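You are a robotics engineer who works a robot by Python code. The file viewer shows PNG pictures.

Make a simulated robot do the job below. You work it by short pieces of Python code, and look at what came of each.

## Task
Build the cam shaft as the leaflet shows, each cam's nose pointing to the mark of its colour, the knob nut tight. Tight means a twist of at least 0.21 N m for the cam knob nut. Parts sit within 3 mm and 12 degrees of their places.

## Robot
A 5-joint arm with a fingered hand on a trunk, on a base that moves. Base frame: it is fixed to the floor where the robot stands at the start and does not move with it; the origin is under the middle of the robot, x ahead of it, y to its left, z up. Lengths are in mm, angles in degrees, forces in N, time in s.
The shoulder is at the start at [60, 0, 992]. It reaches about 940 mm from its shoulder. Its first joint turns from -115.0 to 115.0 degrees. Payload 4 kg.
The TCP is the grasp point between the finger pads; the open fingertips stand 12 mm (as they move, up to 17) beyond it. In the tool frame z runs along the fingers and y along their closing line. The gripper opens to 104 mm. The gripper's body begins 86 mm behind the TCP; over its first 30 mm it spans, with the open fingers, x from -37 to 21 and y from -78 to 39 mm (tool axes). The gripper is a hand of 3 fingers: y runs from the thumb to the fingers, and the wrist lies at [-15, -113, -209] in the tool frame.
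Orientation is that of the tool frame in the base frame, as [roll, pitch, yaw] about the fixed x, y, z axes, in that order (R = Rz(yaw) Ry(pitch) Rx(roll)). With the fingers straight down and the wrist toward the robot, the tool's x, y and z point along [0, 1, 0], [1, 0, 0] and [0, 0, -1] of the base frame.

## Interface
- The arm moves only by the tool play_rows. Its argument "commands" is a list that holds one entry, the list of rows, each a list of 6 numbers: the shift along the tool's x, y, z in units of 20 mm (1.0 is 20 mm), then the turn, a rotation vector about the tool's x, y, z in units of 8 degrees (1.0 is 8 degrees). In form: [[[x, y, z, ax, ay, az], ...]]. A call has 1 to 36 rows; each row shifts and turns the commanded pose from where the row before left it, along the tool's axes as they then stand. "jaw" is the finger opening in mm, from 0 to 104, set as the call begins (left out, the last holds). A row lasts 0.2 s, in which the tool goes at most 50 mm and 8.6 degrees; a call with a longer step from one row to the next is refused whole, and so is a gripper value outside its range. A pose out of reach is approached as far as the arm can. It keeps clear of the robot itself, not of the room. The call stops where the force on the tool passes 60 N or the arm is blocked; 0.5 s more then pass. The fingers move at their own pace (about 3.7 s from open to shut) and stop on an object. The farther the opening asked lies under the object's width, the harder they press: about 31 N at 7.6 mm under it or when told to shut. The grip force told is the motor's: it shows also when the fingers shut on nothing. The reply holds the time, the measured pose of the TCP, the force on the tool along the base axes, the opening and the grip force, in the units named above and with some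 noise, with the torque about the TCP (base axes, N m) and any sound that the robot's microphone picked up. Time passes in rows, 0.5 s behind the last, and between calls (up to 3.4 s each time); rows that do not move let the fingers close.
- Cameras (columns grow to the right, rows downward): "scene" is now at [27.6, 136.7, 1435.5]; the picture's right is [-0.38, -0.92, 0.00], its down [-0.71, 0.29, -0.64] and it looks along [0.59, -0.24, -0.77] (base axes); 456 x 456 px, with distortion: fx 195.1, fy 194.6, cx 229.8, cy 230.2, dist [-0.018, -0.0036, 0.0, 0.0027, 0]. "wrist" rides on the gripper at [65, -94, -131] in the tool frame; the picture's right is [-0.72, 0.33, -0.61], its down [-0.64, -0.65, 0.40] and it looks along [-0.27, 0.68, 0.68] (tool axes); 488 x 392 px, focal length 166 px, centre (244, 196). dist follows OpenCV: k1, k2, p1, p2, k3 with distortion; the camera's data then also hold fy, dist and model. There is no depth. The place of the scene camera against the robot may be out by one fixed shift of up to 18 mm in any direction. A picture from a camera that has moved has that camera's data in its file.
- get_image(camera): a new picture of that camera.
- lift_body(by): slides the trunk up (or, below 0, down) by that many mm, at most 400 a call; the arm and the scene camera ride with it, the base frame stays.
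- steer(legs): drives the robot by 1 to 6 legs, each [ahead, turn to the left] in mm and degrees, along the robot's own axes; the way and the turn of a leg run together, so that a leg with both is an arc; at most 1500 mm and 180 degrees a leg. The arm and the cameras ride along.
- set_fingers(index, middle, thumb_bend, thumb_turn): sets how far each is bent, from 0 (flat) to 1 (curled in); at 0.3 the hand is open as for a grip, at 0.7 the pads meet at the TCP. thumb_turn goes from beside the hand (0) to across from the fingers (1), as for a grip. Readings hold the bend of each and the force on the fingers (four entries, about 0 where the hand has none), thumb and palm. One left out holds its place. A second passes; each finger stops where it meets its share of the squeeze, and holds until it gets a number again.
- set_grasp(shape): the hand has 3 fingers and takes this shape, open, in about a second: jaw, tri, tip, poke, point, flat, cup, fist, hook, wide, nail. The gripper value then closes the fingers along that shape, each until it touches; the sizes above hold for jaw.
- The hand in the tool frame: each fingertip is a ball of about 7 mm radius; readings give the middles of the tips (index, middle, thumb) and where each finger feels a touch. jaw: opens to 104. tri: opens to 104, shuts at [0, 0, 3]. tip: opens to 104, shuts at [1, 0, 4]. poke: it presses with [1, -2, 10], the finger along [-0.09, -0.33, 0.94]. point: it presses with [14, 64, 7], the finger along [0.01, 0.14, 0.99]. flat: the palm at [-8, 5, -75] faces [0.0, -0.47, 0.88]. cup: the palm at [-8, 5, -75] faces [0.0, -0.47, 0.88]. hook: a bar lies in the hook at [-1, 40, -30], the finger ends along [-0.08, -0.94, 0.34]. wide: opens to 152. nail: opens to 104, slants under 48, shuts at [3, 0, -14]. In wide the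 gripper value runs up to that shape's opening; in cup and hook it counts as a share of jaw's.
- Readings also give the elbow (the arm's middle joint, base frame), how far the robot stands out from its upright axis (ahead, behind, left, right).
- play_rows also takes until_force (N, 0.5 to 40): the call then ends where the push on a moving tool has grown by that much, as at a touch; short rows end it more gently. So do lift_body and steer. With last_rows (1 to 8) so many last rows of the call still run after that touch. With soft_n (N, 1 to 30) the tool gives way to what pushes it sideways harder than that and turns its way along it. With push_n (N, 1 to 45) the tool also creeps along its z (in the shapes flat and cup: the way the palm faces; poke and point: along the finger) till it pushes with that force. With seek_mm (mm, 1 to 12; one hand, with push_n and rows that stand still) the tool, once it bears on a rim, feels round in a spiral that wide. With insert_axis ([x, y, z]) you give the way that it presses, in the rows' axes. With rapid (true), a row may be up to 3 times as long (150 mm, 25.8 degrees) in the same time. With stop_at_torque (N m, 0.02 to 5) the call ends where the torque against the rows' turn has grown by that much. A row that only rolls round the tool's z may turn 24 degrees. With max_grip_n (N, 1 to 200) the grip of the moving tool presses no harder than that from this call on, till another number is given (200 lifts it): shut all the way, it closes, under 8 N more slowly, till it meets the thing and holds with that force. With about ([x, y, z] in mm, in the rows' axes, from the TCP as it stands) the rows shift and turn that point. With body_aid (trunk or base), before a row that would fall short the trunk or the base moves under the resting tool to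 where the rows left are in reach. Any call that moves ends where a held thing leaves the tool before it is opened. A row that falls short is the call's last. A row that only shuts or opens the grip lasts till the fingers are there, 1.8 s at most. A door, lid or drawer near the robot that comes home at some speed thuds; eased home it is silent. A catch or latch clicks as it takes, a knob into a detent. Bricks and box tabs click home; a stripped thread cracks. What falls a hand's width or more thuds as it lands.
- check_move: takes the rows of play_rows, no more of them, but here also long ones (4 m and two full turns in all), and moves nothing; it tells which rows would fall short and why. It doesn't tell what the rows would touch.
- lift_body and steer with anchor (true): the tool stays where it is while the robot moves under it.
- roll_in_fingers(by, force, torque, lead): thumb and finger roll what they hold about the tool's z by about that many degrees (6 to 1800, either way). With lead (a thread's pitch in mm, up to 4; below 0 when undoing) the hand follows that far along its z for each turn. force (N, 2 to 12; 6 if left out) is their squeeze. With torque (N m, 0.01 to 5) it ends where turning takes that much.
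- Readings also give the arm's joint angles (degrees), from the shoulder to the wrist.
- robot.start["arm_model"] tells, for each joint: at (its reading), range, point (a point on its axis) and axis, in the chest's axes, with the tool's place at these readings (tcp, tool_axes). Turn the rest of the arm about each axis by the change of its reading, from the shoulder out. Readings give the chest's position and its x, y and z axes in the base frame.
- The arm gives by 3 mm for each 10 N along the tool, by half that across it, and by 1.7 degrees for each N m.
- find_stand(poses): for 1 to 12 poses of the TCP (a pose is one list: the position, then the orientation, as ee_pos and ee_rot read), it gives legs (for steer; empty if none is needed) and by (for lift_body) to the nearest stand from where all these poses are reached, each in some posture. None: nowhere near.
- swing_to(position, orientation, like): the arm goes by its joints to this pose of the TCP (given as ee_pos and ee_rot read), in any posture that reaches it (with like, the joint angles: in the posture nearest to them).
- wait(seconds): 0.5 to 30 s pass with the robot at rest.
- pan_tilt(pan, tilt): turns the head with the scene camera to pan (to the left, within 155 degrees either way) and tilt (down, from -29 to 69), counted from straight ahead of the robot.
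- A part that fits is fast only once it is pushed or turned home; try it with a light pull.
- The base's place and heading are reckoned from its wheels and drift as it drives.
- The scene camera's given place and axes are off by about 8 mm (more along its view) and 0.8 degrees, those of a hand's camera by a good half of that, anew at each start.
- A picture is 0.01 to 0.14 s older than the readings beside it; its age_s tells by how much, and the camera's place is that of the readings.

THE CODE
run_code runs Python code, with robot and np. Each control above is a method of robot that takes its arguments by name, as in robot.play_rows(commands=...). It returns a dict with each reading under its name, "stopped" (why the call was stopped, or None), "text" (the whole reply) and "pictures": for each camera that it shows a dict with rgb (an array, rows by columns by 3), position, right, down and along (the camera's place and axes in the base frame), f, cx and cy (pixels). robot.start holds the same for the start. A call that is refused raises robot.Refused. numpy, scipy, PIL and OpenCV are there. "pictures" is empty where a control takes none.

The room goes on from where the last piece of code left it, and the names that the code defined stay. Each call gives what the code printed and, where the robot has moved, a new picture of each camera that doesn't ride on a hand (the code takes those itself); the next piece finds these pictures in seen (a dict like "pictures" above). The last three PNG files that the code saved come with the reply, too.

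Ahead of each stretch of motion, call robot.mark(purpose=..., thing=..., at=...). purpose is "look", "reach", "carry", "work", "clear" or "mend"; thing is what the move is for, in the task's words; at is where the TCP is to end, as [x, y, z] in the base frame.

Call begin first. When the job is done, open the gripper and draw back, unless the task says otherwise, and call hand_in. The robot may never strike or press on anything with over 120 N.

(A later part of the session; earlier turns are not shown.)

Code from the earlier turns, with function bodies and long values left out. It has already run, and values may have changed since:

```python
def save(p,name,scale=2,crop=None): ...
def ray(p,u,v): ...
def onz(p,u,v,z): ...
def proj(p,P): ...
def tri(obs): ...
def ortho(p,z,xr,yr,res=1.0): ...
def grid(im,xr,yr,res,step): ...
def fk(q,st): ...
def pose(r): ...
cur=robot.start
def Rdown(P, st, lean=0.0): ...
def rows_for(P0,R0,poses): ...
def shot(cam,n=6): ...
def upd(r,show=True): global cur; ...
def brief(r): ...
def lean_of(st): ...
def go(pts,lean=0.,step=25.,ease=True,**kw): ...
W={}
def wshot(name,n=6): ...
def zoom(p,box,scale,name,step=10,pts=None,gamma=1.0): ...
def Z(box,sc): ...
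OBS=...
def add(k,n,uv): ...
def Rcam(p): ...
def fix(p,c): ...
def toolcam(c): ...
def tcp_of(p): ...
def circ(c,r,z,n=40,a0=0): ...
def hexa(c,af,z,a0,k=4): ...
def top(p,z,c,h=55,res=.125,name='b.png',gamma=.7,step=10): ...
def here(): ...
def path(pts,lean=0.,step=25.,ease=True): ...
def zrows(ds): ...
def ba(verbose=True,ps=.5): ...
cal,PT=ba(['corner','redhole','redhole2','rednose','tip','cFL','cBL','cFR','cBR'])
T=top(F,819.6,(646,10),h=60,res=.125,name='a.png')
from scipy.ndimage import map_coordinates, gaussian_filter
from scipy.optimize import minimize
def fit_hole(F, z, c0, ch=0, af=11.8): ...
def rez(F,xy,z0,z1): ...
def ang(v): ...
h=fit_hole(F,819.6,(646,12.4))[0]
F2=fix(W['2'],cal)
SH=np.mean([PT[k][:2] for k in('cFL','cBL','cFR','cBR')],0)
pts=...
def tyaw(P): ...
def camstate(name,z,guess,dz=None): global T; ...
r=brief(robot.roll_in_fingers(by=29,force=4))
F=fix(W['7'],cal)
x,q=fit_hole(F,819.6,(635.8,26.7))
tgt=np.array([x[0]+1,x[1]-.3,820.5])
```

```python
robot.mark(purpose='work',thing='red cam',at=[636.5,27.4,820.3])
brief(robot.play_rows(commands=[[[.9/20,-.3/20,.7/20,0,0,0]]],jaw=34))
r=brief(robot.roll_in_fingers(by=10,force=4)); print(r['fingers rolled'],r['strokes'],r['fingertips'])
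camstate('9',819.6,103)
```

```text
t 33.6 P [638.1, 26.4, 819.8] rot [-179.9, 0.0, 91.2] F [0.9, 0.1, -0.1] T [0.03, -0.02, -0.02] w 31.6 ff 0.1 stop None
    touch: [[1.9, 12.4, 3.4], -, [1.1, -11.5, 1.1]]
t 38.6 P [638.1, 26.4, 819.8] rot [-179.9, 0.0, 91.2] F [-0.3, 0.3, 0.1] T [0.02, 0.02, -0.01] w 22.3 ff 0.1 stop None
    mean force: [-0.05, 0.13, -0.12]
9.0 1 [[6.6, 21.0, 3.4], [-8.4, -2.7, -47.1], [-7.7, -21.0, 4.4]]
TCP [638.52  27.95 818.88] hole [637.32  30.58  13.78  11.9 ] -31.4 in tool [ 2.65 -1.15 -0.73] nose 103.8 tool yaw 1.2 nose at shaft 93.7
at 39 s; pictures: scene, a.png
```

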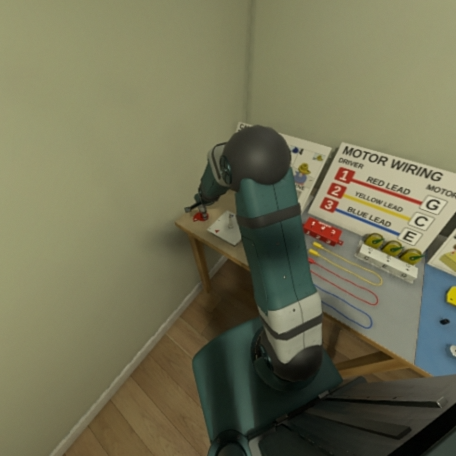

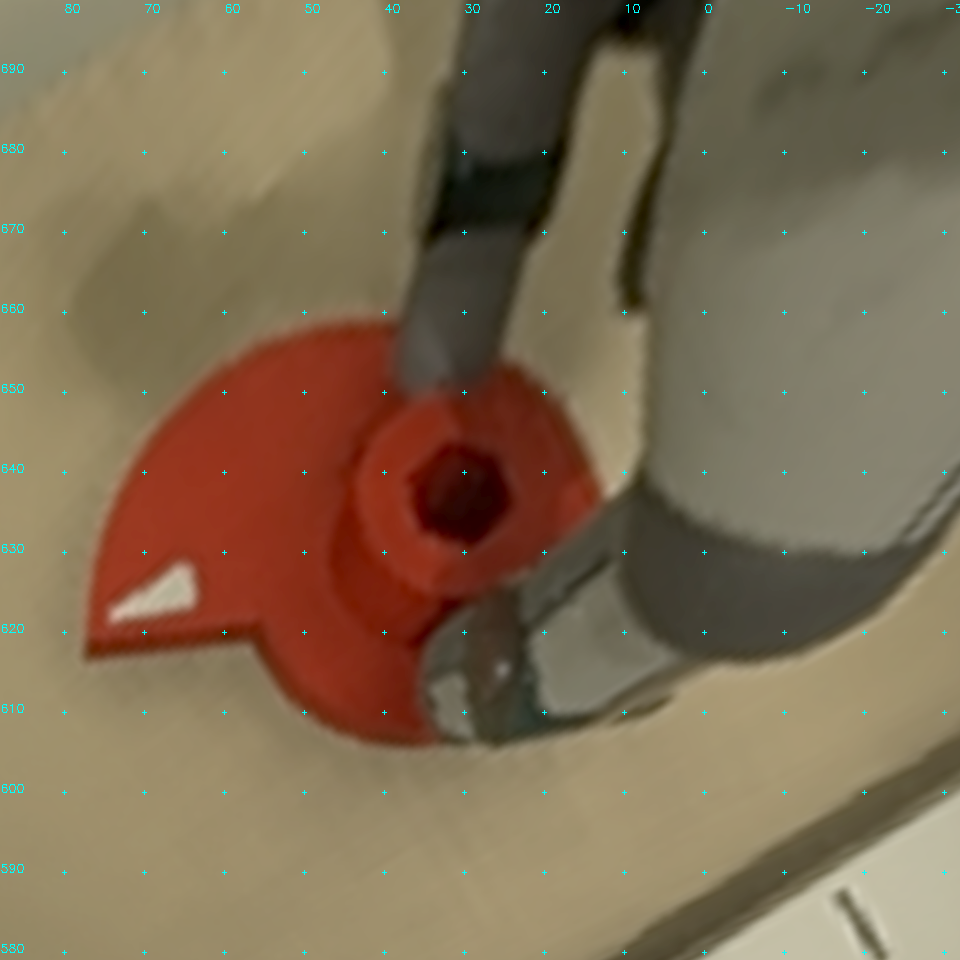

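```python
robot.mark(purpose='reach',thing='red cam',at=[637.5,29.5,820])
brief(robot.play_rows(commands=[[[.8/20,-.4/20,0,0,0,0]]*2],jaw=38)); print(cur['fingertips'])
camstate('10',819.6,103,dz=-.6)
r=upd(robot.play_rows(commands=[[[0]*6]],jaw=0,max_grip_n=7))
camstate('11',819.6,103,dz=-.6)
```

```text
t 39.7 P [637.9, 27.1, 819.3] rot [-179.9, 0.0, 91.2] F [-0.3, -0.2, 0.2] T [-0.02, -0.01, -0.01] w 37.8 ff 0.0 stop None
[[0.5, 26.3, 4.1], [-9.0, -2.9, -47.7], [-1.0, -26.5, 2.6]]
TCP [637.34  27.49 819.29] hole [638.17  29.2   12.37  12.03] -33.5 in tool [1.69 0.87 0.6 ] nose 102.4 tool yaw 1.3 nose at shaft 92.1
time: 41.2
ee_pos: [638.0, 27.2, 819.1]
ee_rot: [-179.9, 0.0, 91.2]
force: [0.6, 0.7, 0.3]
mean force: [0.14, 0.0, -0.1]
ft_torque: [-0.02, -0.04, 0.01]
grip_width: 22.2
finger_force: 7.2
shape: tip
bend: [0.61, 0.96, 0.62, 1.0]
finger forces: [5.6, 0.0, 0.1, 0.0, 5.5, 0.1]
fingertips: [[1.4, 18.3, 3.8], [-8.9, -2.0, -51.2], [-0.2, -18.1, 3.9]]
touch: [[2.1, 13.1, 3.3], -, [-1.3, -11.6, 3.2]]
joint angles: [-1.2, 29.7, 0.0, 108.7, 0.0, 4.7, 0.0]
elbow: [257.9, 3.0, 1268.2]
joints allow a turn about the tool's z of: [0.0, 0.0]
trunk travel left (down, up): [-505.0, 485.0]
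robot x, y, heading: [5.6, 0.3, -0.2]
stands out: [681.0, 286.0, 326.0, 326.0]
chest position: [-0.4, 0.5, 992.9]
chest axes: [[1.0, 0.0, -0.0001], [0.0, 1.0, -0.0001], [0.0001, 0.0001, 1.0]]
head pan, tilt: [-22.5, 50.3]
TCP [637.44  27.6  819.19] hole [638.46  29.18  21.18  12.03] -28.8 in tool [1.55 1.05 0.6 ] nose 111.2 tool yaw 1.3 nose at shaft 101.0
at 41 s; pictures: scene, a.png
```

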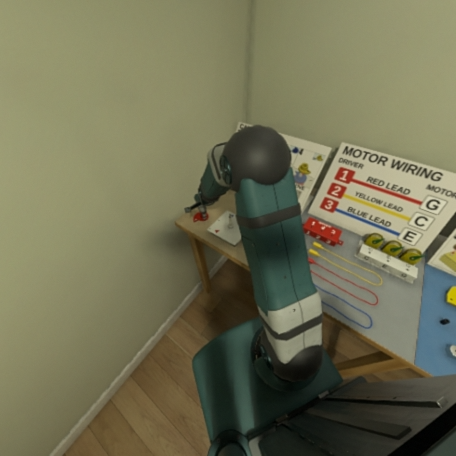

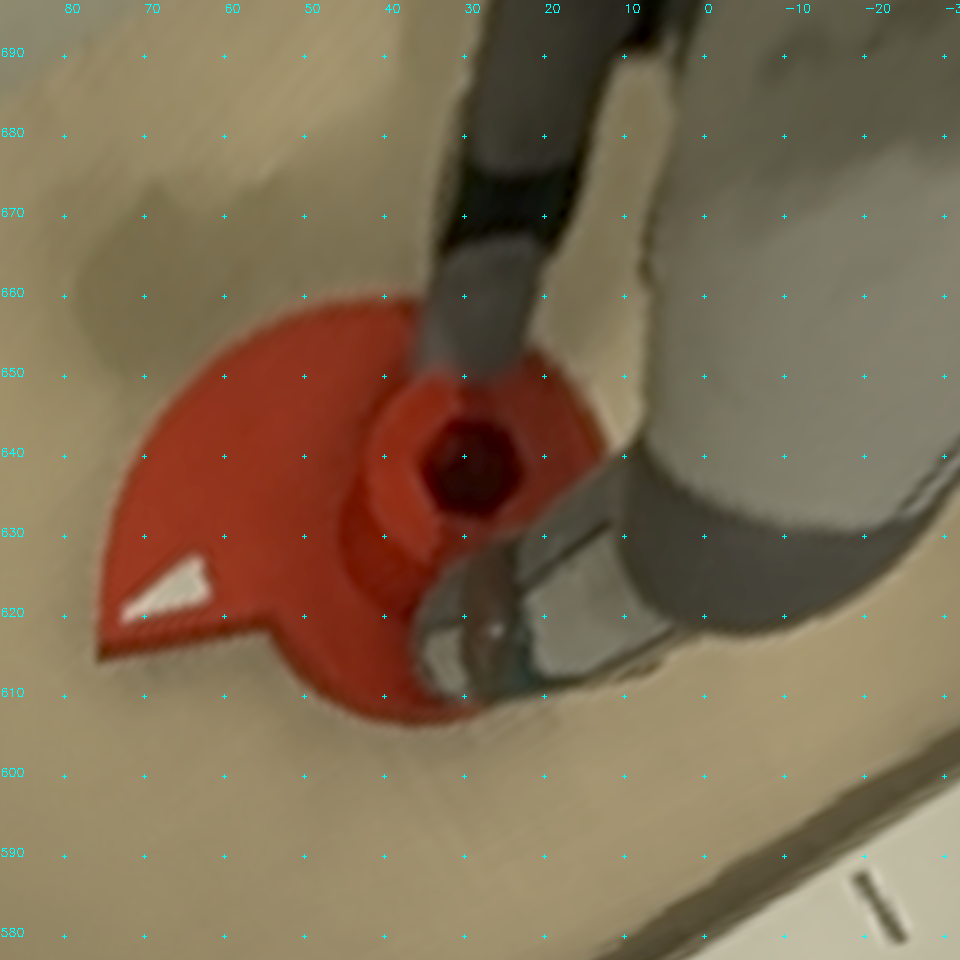

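```python
def pointer(F,c,z,nose,r=36,dark=False,rad=9):
    # centroid of the painted pointer, in the plane z
    cc=np.array(c[:2])+r*np.array([np.cos(np.radians(nose)),np.sin(np.radians(nose))]); h=rad+5
    xr,yr=(cc[0]-h,cc[0]+h),(cc[1]-h,cc[1]+h); im=ortho(F,z,xr,yr,.1).astype(float)
    g=-im[...,0] if dark else im.min(2)
    yy,xx=np.mgrid[:g.shape[0],:g.shape[1]]; near=np.hypot(yy-h*10,xx-h*10)<(3 if dark else 6)*10
    k=np.unravel_index(np.argmax(np.where(near,g,-999)),g.shape); lo=np.percentile(g[np.hypot(yy-k[0],xx-k[1])<60],25)
    from scipy.ndimage import label
    L,_=label(g>(g[k]+lo)/2); m=L==L[k]
    return np.array([xr[1]-yy[m].mean()*.1,yr[1]-xx[m].mean()*.1]),m.sum()*.01
for n,c,g in(('2',(648,72.5),-109),('6',(646,12.4),146),('7',(635.8,26.7),119),('8',(635.9,27.6),119),('9',(637.3,30.6),104),('10',(637.5,29.6),104),('11',(637.8,29.6),108)):
    F=fix(W[n],cal); x,_=fit_hole(F,819.6,c); o=[]
    for h in(12,13,14):
        q,A=pointer(F,x,819.6-h,g); o+=[round(ang(q-x[:2]),1),round(np.linalg.norm(q-x[:2]),1)]
    print(n,round((x[2]+30-g+30)%60-30+g,1),np.array(o),A)
```

```text
2 -108.8 [-113.5   37.  -112.4   37.1 -111.3   37.3] 38.77
6 146.0 [141.3  36.2 141.2  35.7 141.1  35.2] 43.910000000000004
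7 118.3 [112.4  36.3 111.8  36.1 111.2  35.8] 45.14
8 116.6 [112.4  35.9 111.7  35.5 111.   35.2] 43.08
9 103.8 [98.8 36.1 97.9 35.8 96.9 35.6] 43.33
10 102.4 [99.1 36.3 98.2 36.1 97.3 35.9] 44.84
11 111.2 [103.   36.1 102.2  35.9 101.3  35.6] 44.03
at 41 s; pictures: none, as the robot has not moved
```

```python
def here():
    p=robot.get_image(camera='wrist')['pictures']['wrist']; P,R=tcp_of(p); Pe,Re=pose(cur); Pf,_=fk(cur['joint angles'],cur)
    return .3*P+.3*(Pe+[0,0,.5])+.4*(Pf+FKO),Re
d=np.array([tcp_of(W[n])[0]-fk(W[n]['st']['joint angles'],W[n]['st'])[0] for n in W]); FKO=d.mean(0); print(FKO,d.std(0))
d=np.array([W[n]['st']['ee_pos']-fk(W[n]['st']['joint angles'],W[n]['st'])[0] for n in W]); print(d.mean(0),d.std(0))
robot.mark(purpose='carry',thing='red cam',at=[532,-60,845])
go([[633,24,862],[594,-8,915],[532,-60.3,917]],0,step=28); print(cur['fingertips'],cur.get('touch'))
x,nose=camstate('12',0,98,dz=-.2); F=fix(W['12'],cal); z=tcp_of(W['12'])[0][2]-.2
q,A=pointer(F,x,z-12,nose-5); print(ang(q-x[:2])+5.3,np.linalg.norm(q-x[:2]))
zoom(W['12'],(130,170,290,330),7,'b.png')
```

```text
[0.64 0.22 0.17] [0.6  0.28 0.54]
[ 0.67  0.12 -0.5 ] [0.74 1.02 0.74]
t 43.9 P [529.5, -60.1, 917.0] rot [179.9, 0.2, 81.1] F [0.1, 0.1, 0.3] T [0.02, 0.02, 0.02] w 21.1 ff 7.1 stop None
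    touch: [[0.5, 13.4, 4.5], -, [-0.6, -12.0, 3.3]]
[[0.0, 17.3, 3.9], [-8.6, -1.7, -59.3], [-0.1, -17.4, 2.9]] [[0.5, 13.4, 4.5], None, [-0.6, -12.0, 3.3]]
TCP [530.29 -59.24 917.83] hole [531.19 -57.5    9.3   12.01] -30.0 in tool [1.86 0.63 0.19] nose 99.3 tool yaw -8.9 nose at shaft 99.3
98.94498662258967 36.306402687749475
at 44 s; pictures: scene, a.png, b.png
```

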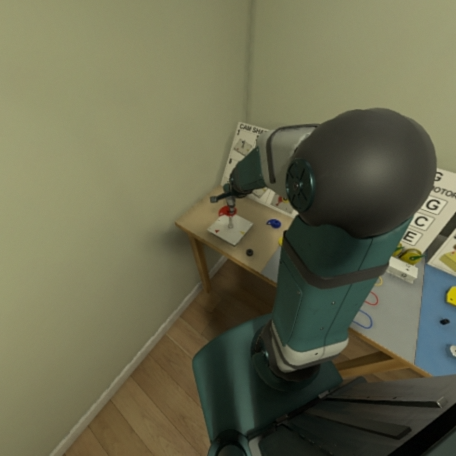

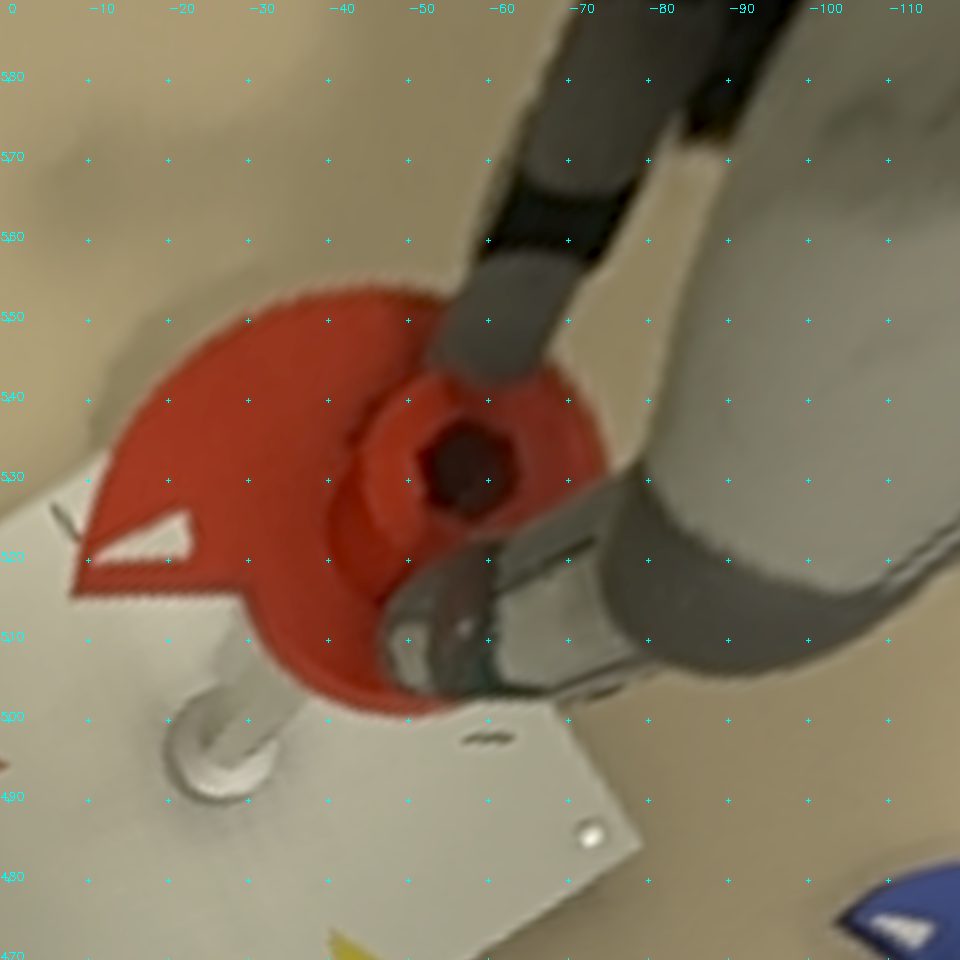

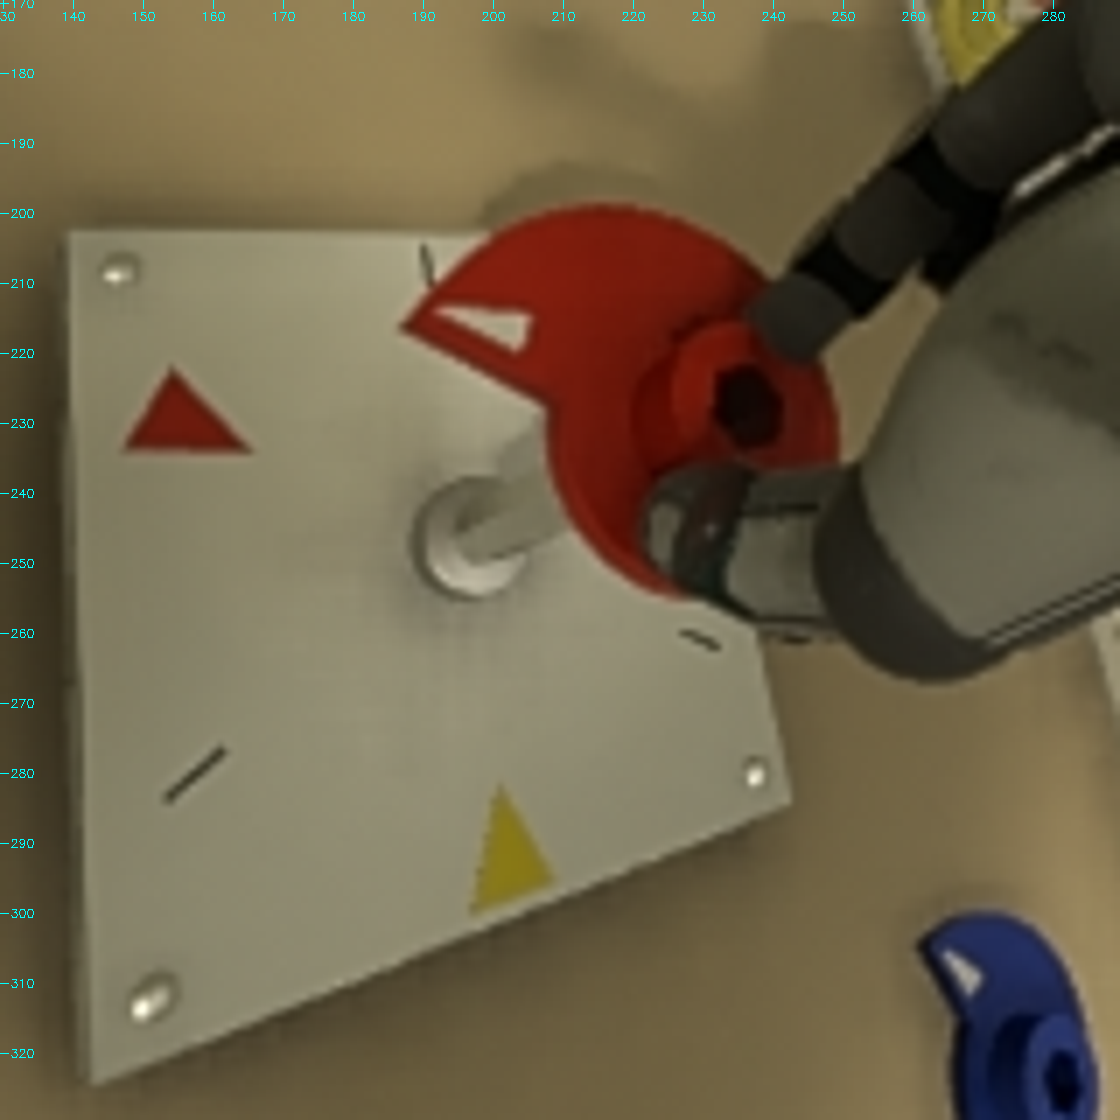

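```python
zb=Z((130,170),7)
for k,uv in {'cFL':(67,230),'sFL':(120,271),'rm1':(172,366),'rm2':(121,452),'rm3':(256,453),'tF':(196,775),'cFR':(92,1086),'sFR':(155,998),'ym1':(470,916),'ym2':(556,881),'ym3':(501,779),'cBR':(793,802),'sBR':(756,774),'tB':(700,640)}.items(): add(k,'12',zb(*uv))
add('bluehole','12',zb(1063,1083)); add('bluehole','1',Z((280,290),9)(235,610))
cal,PT=ba(['bluehole','tip','cFL','cBL','cFR','cBR','rm3','ym3'])
SH=np.mean([PT[k][:2] for k in('cFL','cBL','cFR','cBR')],0); print(SH,np.mean([PT[k][:2] for k in('tL','tF','tB')],0),np.mean([PT[c+'m'+i][:2] for c in 'rby' for i in '123'],0))
print([round(ang((PT[c+'m1']+PT[c+'m2'])[:2]/2-SH),1) for c in 'rby'])
print(fit_hole(fix(W['12'],cal),917.6,(531,-57.5)))
```

```text
cal [ -2.97   1.53  -1.72   0.34  -0.03   0.01 813.69] sd [0.74 0.69 1.09 0.15 0.12 0.1  1.27] rms 0.581740104243831
{'0': [0.0, 0.1, 0.1], '1': [-0.3, 0.1, -0.2], '12': [0.4, 0.1, 0.1], '2': [-0.2, -0.0, -0.0], '3': [0.5, 0.1, -0.0], '4': [-0.1, -0.2, -0.0], '5': [-0.1, -0.2, 0.0]}
cFL [553.3  36.7 813.7] [1.  0.7 1.3] [('0', [-0.1, -0.6]), ('1', [-0.1, 0.5]), ('2', [0.4, -0.2]), ('3', [0.2, 0.1]), ('4', [-0.1, 0.1]), ('12', [-0.1, -0.2])]
rm3 [531.  -13.7 813.7] [1.  0.8 1.3] [('2', [0.1, -0.0]), ('0', [0.2, -0.1]), ('12', [-0.1, 0.1])]
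cBL [628.6 -78.7 813.7] [1.2 1.  1.3] [('2', [0.1, -0.2]), ('0', [-0.1, 0.2]), ('3', [0.1, -0.0]), ('4', [-0.1, 0.0])]
tip [532.9 -59.4 890. ] [0.9 1.  1.3] [('2', [-0.1, 0.0]), ('0', [0.2, -0.0])]
ym3 [495.2 -84.8 813.7] [1.  0.9 1.3] [('1', [-0.0, -0.2]), ('12', [0.1, 0.2])]
cFR [437.7 -38.8 813.7] [1.  0.8 1.3] [('1', [-0.1, 0.1]), ('12', [0.0, -0.1])]
cBR [ 513.1 -154.5  813.7] [1.1 1.1 1.3] [('1', [0.1, -0.1]), ('12', [-0.0, 0.1])]
bluehole [ 480.  -245.   816.8] [1.3 4.  3.5] [('12', [-0.0, -0.0]), ('1', [0.0, 0.0])]
[533.16 -58.8 ] [533.36 -59.12] [533.46 -59.28]
[92.8, -27.2, -146.6]
(array([531.24, -57.47,   9.27,  12.  ]), np.float64(-29.979892615466905))
at 44 s; pictures: none, as the robot has not moved
```

```python
def wrows(ds):
    P,R=pose(cur); return [[float(v) for v in R.T@np.array(d,float)/20]+[0,0,0] for d in ds]
def camchk(name,guess,dz=-.2,r=36,off=5.3,dark=False,z=None):
    x,nose=camstate(name,z,guess,dz=None if z else dz); F=fix(W[name],cal); z=z or tcp_of(W[name])[0][2]+dz
    q,A=pointer(F,x,z-12,guess-off,r=r,dark=dark); a=ang(q-x[:2])+off
    print('pointer nose',round(a,1),'r',round(np.linalg.norm(q-x[:2]),1),'area',round(A),'at shaft',round(a-ang(tcp_of(W[name])[1][:2,1])+tyaw(SH),1)); return x,a
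r=brief(robot.play_rows(commands=[wrows([[.9,-1,-3],[.7,-.8,-3]]+[[0,0,-2]]*9+[[0,0,-1.2]]*10)],until_force=4))
camchk('13',98)
```

```text
t 48.4 P [532.2, -61.2, 881.9] rot [-180.0, 0.3, 81.0] F [-0.8, -0.1, 0.3] T [0.01, 0.03, 0.01] w 20.7 ff 7.2 stop None
    touch: [[1.8, 12.7, 4.0], -, [-0.8, -12.2, 2.7]]
TCP [532.11 -60.7  881.43] hole [532.29 -58.78  10.19  12.57] -15.7 in tool [ 1.92 -0.12  0.19] nose 100.2 tool yaw -9.0 nose at shaft 100.2
pointer nose 98.4 r 35.8 area 42 at shaft 98.4
at 48 s; pictures: scene, a.png
```

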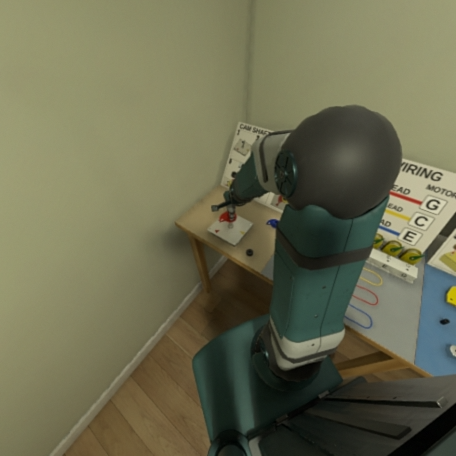

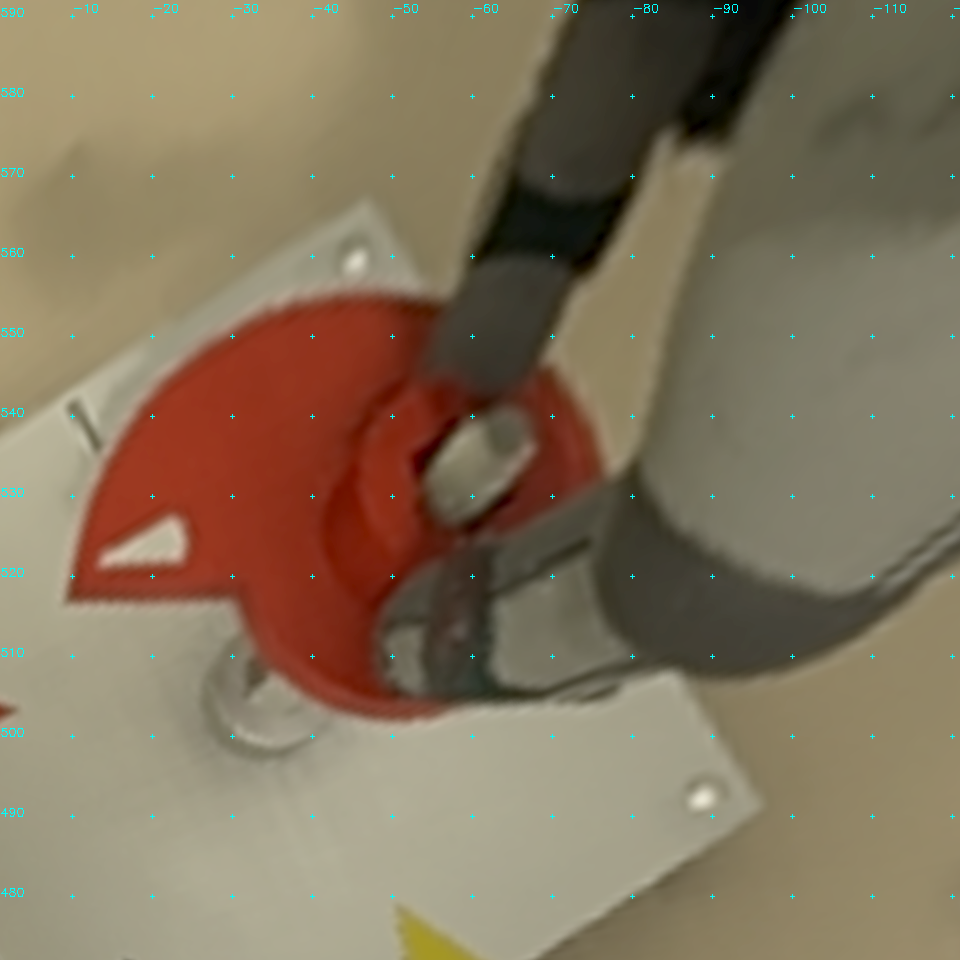

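```python
r=brief(robot.play_rows(commands=[wrows([[0.05,0,-4.5]]*8+[[0,0,-3],[0,0,-2]]+[[0,0,-.8]]*10)],until_force=3)); print(cur['fingertips'],cur['finger forces'])
p=wshot('14'); print(tcp_of(p)[0]); F=fix(p,cal); T=top(F,825,SH.round(),h=75,res=.15,name='a.png')
```

```text
t 51.6 P [532.8, -61.7, 840.2] rot [-180.0, 0.2, 81.0] F [-1.6, -3.6, -0.5] T [0.08, 0.02, -0.03] w 20.0 ff 6.7 stop stopped in row 14: the force on the tool changed by as much as was asked; the commanded pose now lies on the row's line, as far along as the tool got
    touch: [[1.1, 12.9, 3.8], [-3.0, 0.0, -40.2], [-2.4, -12.3, 2.7]]
[[-0.7, 16.7, 3.2], [-8.6, -1.7, -59.3], [0.8, -19.1, 3.2]] [5.6, 1.4, 0.0, 0.0, 6.2, 0.0]
[533.09 -60.99 839.45]
at 52 s; pictures: scene, a.png
```

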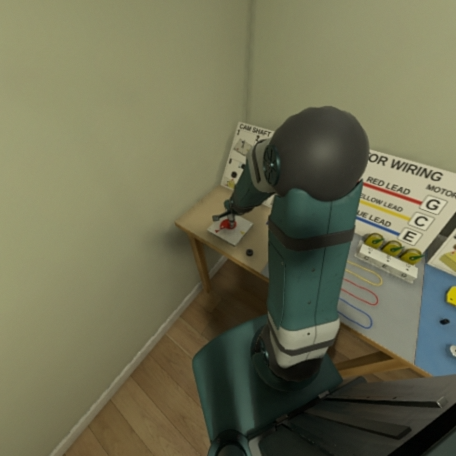

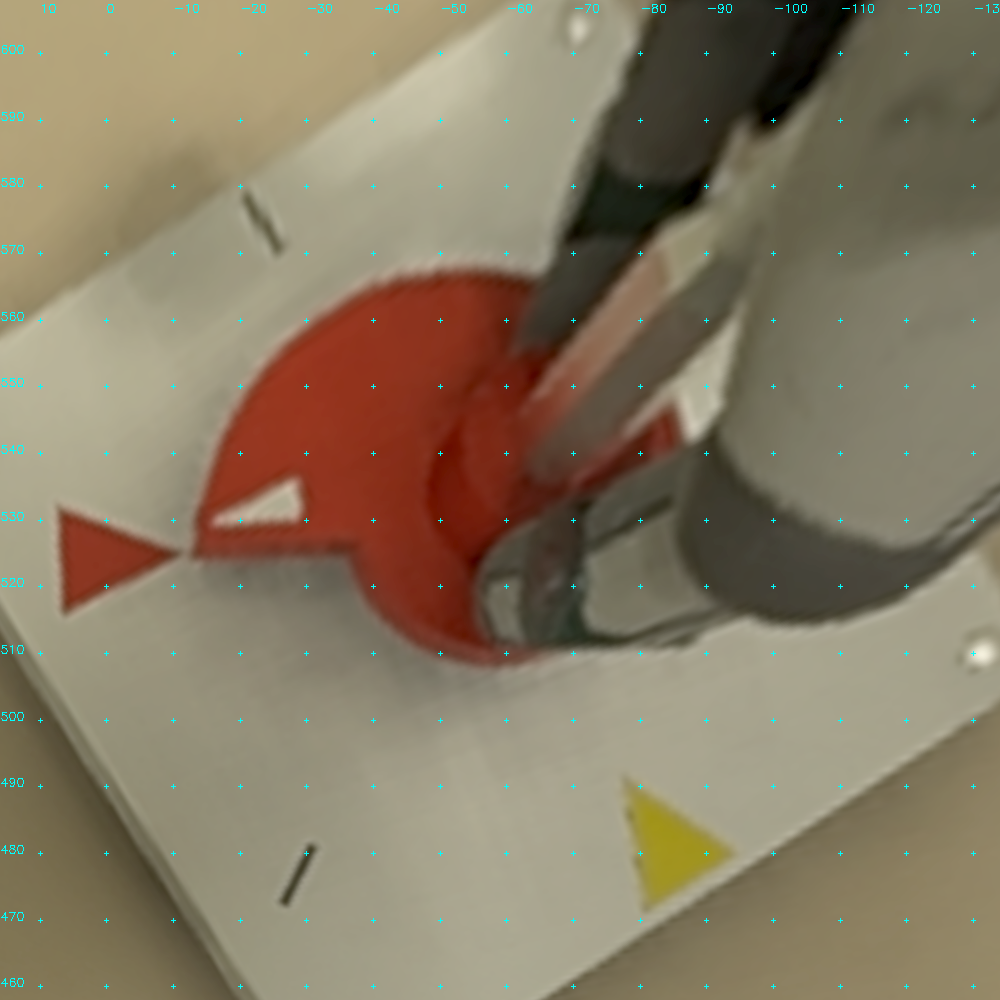

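```python
F1=fix(W['1'],cal); n2=np.array([.545,-.839,0])
print('leaflet foot',[round(onz(F1,*uv,802)@n2) for uv in((329,386),(310,290))],'blue',round(PT['bluehole']@n2))
b=onz(fix(W['12'],cal),*OBS['bluehole']['12'],819.4); print(b,onz(F1,*OBS['bluehole']['1'],819.4))
robot.mark(purpose='clear',thing='red cam',at=[522,-120,862])
brief(robot.play_rows(commands=[[[-.7/20,0,0,0,0,0]]*3],jaw=42,max_grip_n=7))
go([[530,-80,851],[519,-125,862]],0,step=22)
p=wshot('15'); save(p,'w.png',2.5); F=fix(p,cal); T=top(F,825,SH.round(),h=75,res=.15,name='a.png'); Tb=top(fix(W['12'],cal),807.4,(480,-235),h=50,res=.125,name='b.png')
```

```text
leaflet foot [544, 551] blue 467
[ 479.2  -242.15  819.4 ] [ 479.67 -241.85  819.4 ]
t 53.5 P [532.5, -63.1, 840.3] rot [179.9, 0.3, 81.0] F [-0.7, -0.9, -0.6] T [-0.01, 0.0, 0.01] w 42.1 ff 0.1 stop None
t 55.0 P [518.9, -125.4, 860.6] rot [179.9, -0.1, 72.8] F [-0.6, -0.6, 0.0] T [-0.03, -0.02, 0.02] w 42.1 ff 0.1 stop None
at 55 s; pictures: scene, w.png, a.png, b.png
```

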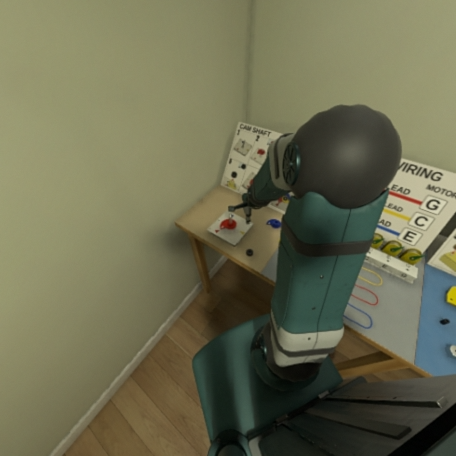

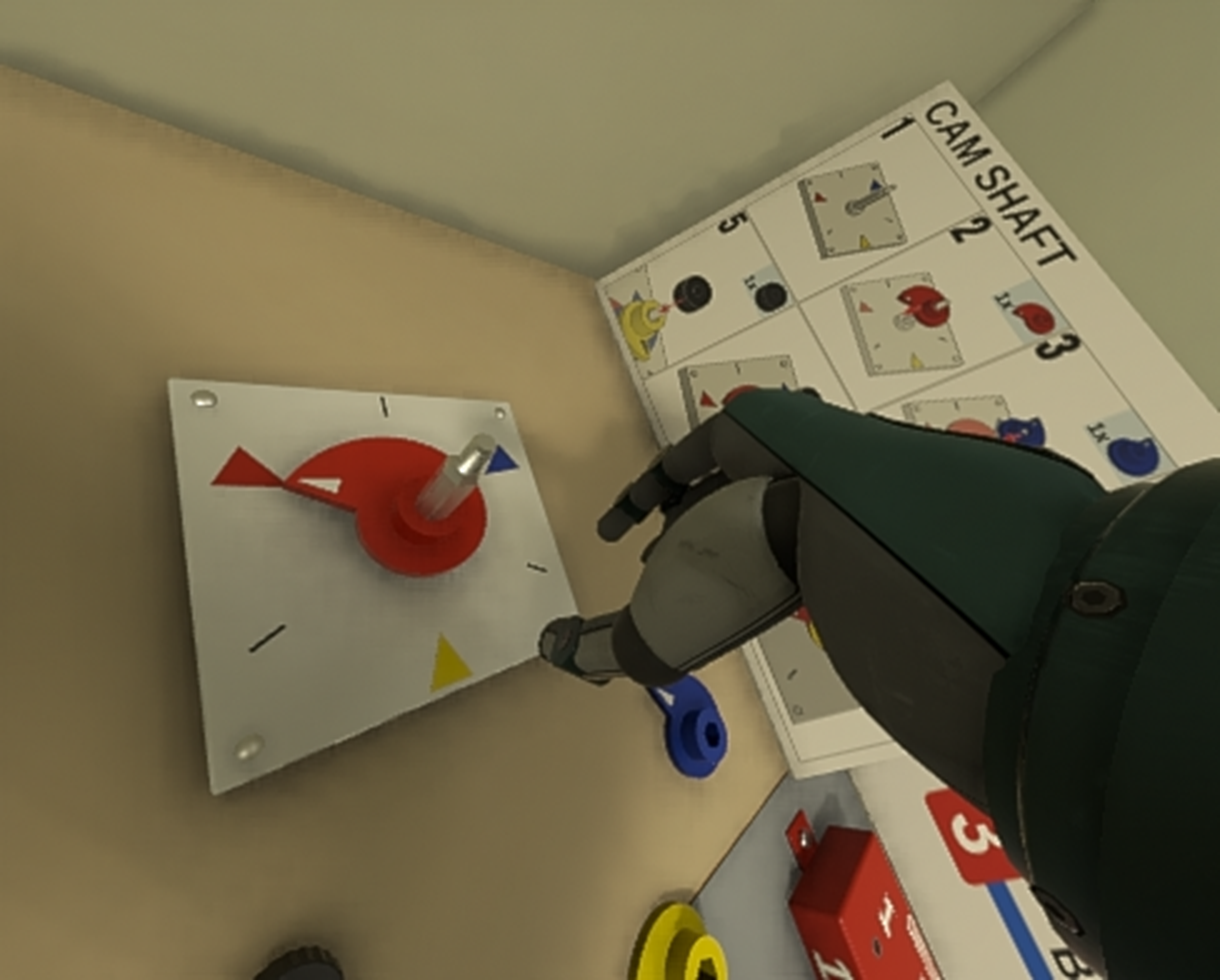

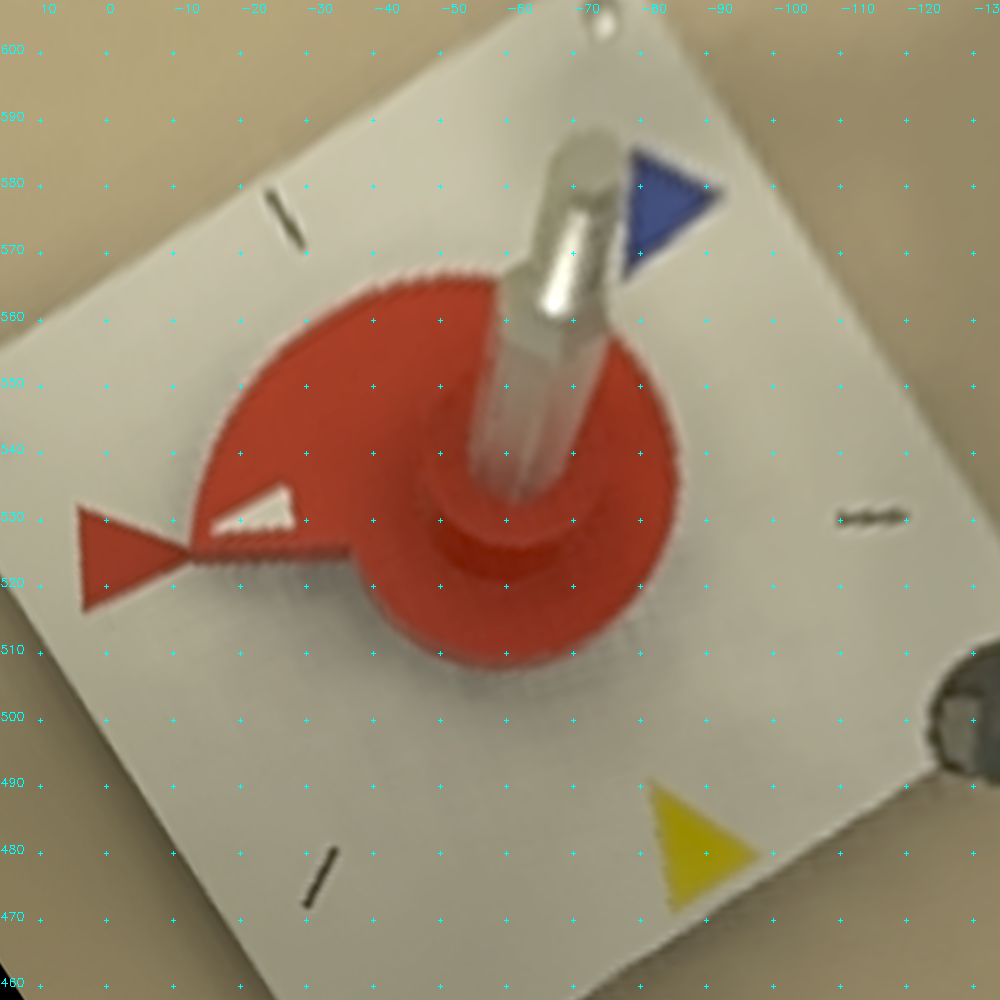

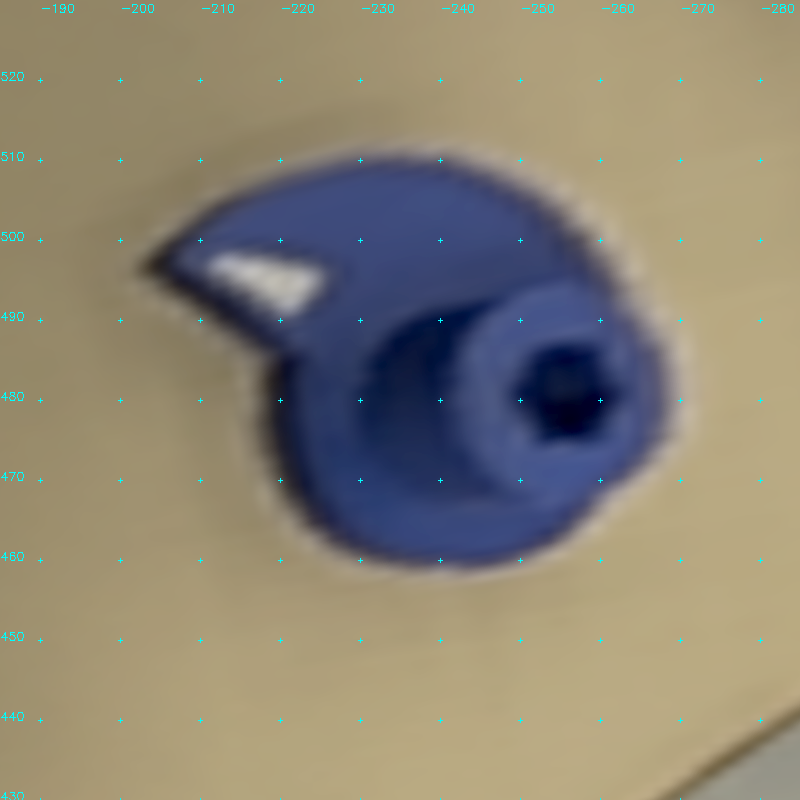

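```python
CH=2
def camstate(name,z,guess,dz=None,starts=([0,0],[-2,1.5],[2,-1],[-2,-2],[1,3])):
    p=wshot(name); F=fix(p,cal); P,R=tcp_of(p)
    if dz is not None: z=P[2]+dz
    x,q=min((fit_hole(F,z,P[:2]+d,ch=CH) for d in starts),key=lambda t:t[1])
    nose=x[2]+30+60*np.round((guess-x[2]-30)/60); ty=ang(R[:2,1])
    print('TCP',P,'hole',x,round(q,1),'in tool',R.T@(np.r_[x[:2],z]-P),'nose',round(nose,1),'tool yaw',round(ty,1),'nose at shaft',round(nose-ty+tyaw(SH),1))
    global T; T=top(F,z,P[:2].round(),h=60,res=.125,name='a.png'); return x,nose
robot.mark(purpose='reach',thing='blue cam',at=[479,-243,820])
go([[495,-205,852],[478.8,-243,836]],0,step=28)
camchk('16',64,r=29,off=6.5,z=819.4); save(W['16'],'w.png',2.5)
```

```text
t 57.0 P [478.0, -245.5, 835.4] rot [-179.9, 0.2, 58.1] F [-0.8, -0.4, -0.2] T [-0.02, 0.02, -0.01] w 42.1 ff 0.1 stop None
TCP [ 477.73 -244.8   836.43] hole [ 477.57 -243.94   31.94   11.92] -26.4 in tool [ 0.67 -0.55 17.03] nose 61.9 tool yaw -31.9 nose at shaft 84.9
pointer nose 62.4 r 28.3 area 42 at shaft 85.4
at 57 s; pictures: scene, a.png, w.png
```

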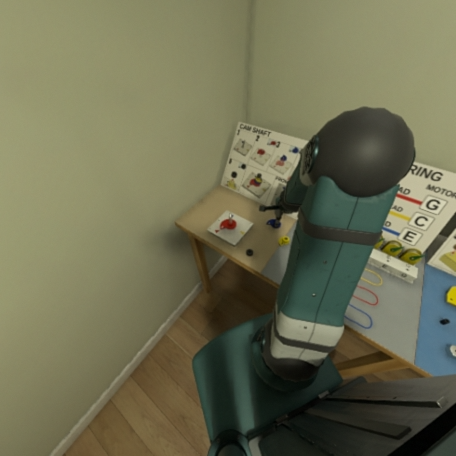

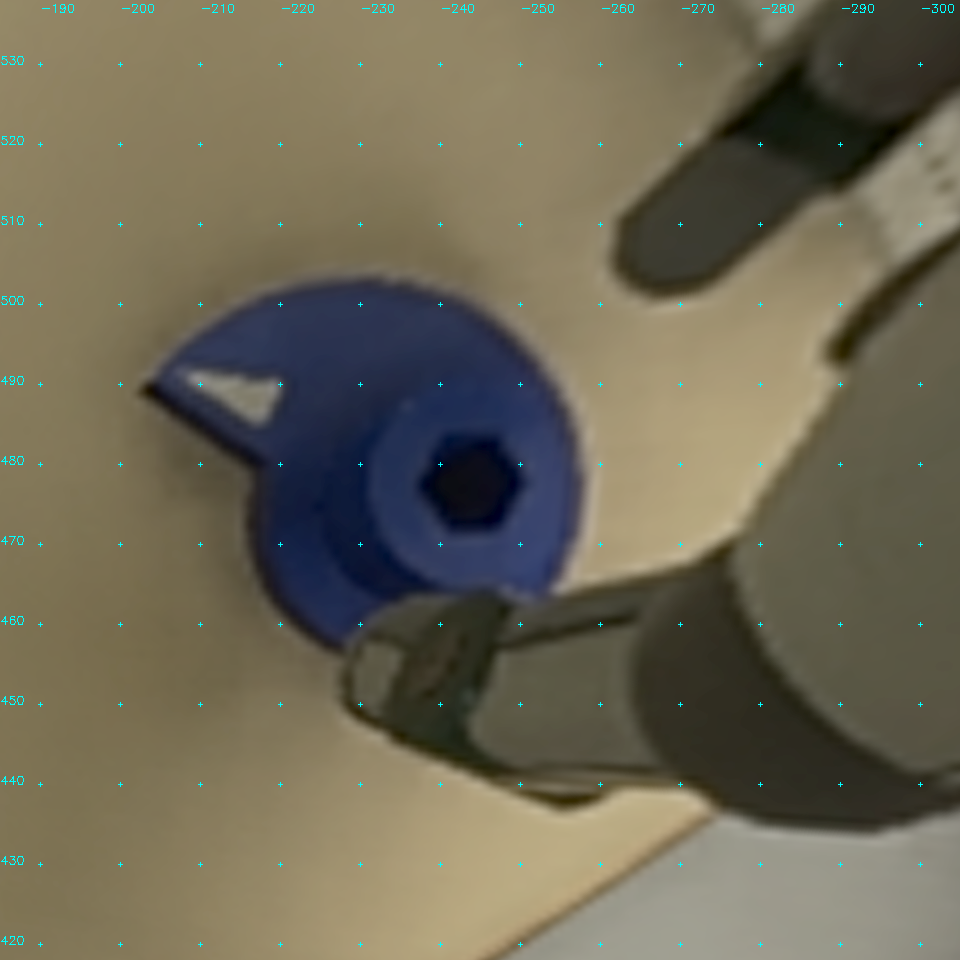

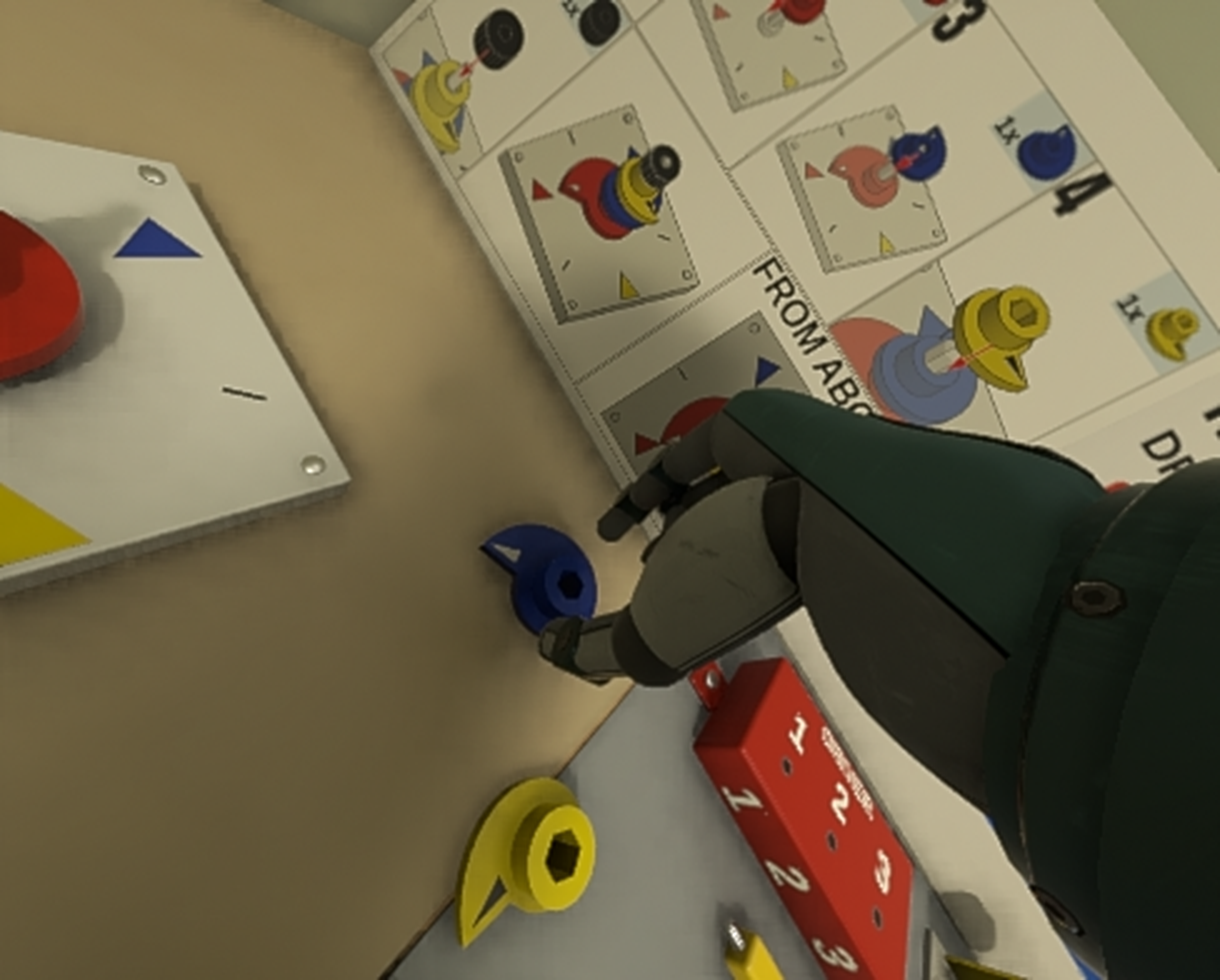

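```python
r=brief(robot.play_rows(commands=[[[-.15/20,-.35/20,4.5/20,0,0,0]]*2+zrows([3.5,2,1,.6])],until_force=3))
camchk('17',62,r=29,off=6.3,z=819.4)
if r['stopped'] is None:
    robot.mark(purpose='work',thing='blue cam',at=[477.5,-244,820])
    r=brief(robot.roll_in_fingers(by=76,force=4)); print(r['fingers rolled'],r['strokes'],r['fingertips'])
    camchk('18',-52,r=29,off=6.3,z=819.4)
```

```text
t 58.4 P [476.1, -243.4, 820.3] rot [-179.8, 0.2, 58.1] F [-0.2, 1.0, 0.9] T [-0.01, -0.01, 0.05] w 42.1 ff 0.1 stop None
TCP [ 476.94 -243.69  820.9 ] hole [ 478.48 -243.66   35.06   11.84] -22.0 in tool [0.85 1.3  1.49] nose 65.1 tool yaw -31.9 nose at shaft 88.1
pointer nose 62.3 r 28.6 area 44 at shaft 85.4
t 67.6 P [476.1, -243.4, 820.4] rot [-179.9, 0.2, 58.1] F [-1.2, 0.6, -0.4] T [-0.03, -0.02, -0.01] w 24.4 ff 0.0 stop None
    mean force: [0.13, -0.04, 0.1]
77.0 3 [[7.4, 21.0, 4.1], [-9.1, -2.8, -49.0], [-7.8, -20.7, 4.5]]
TCP [ 476.88 -243.71  821.04] hole [ 477.27 -239.35   45.06   12.09] -20.6 in tool [ 3.92 -1.97  1.63] nose -44.9 tool yaw -31.9 nose at shaft -21.9
pointer nose -47.5 r 26.0 area 15 at shaft -24.5
at 68 s; pictures: scene, a.png
```

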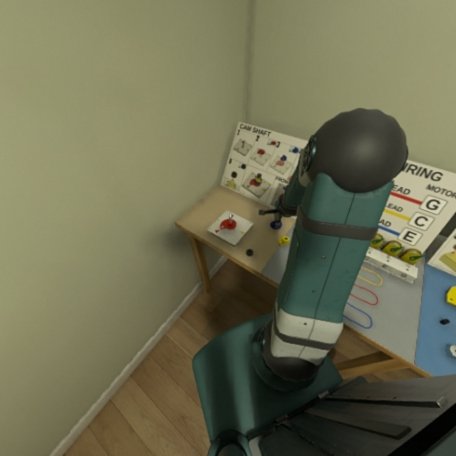

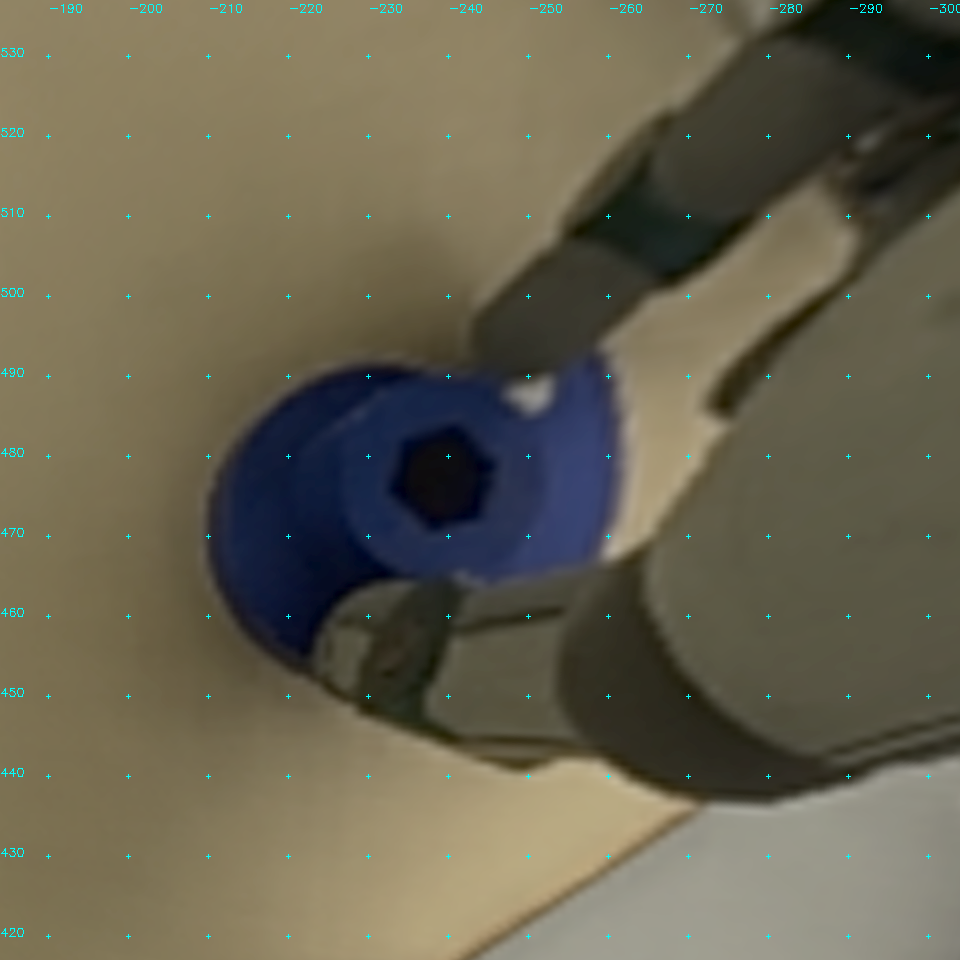

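```python
brief(robot.play_rows(commands=[[[1.0/20,-.8/20,.15/20,0,0,0]]*3],jaw=39)); print(cur['fingertips'])
x,n=camstate('19',819.4,-47)
if n>-49:
    r=brief(robot.roll_in_fingers(by=6,force=4)); print(r['fingers rolled'],r['strokes'],r['fingertips'])
    camchk('20',-54,r=29,off=6.3,z=819.4)
```

```text
t 68.8 P [475.7, -239.7, 819.5] rot [-179.9, 0.1, 58.2] F [0.3, -0.8, -0.8] T [-0.03, 0.02, -0.02] w 37.5 ff 0.0 stop None
[[-0.7, 27.4, 4.1], [-9.4, -2.4, -47.2], [0.5, -27.1, 3.0]]
TCP [ 477.01 -239.73  820.26] hole [ 478.34 -238.61   45.37   11.88] -21.7 in tool [1.65 0.54 0.86] nose -44.6 tool yaw -31.8 nose at shaft -21.8
t 74.2 P [475.8, -239.8, 819.5] rot [-179.9, 0.1, 58.2] F [-1.3, 0.0, 0.5] T [0.02, 0.02, 0.03] w 26.7 ff 0.1 stop None
    mean force: [0.02, -0.04, 0.17]
5.0 1 [[5.8, 20.4, 4.6], [-7.6, -3.1, -48.0], [-6.0, -22.7, 2.5]]
TCP [ 477.07 -239.83  820.25] hole [ 475.41 -237.65   45.01   11.91] -23.5 in tool [ 0.99 -2.56  0.85] nose -45.0 tool yaw -31.8 nose at shaft -22.1
pointer nose -46.6 r 28.5 area 42 at shaft -23.7
at 74 s; pictures: scene, a.png
```

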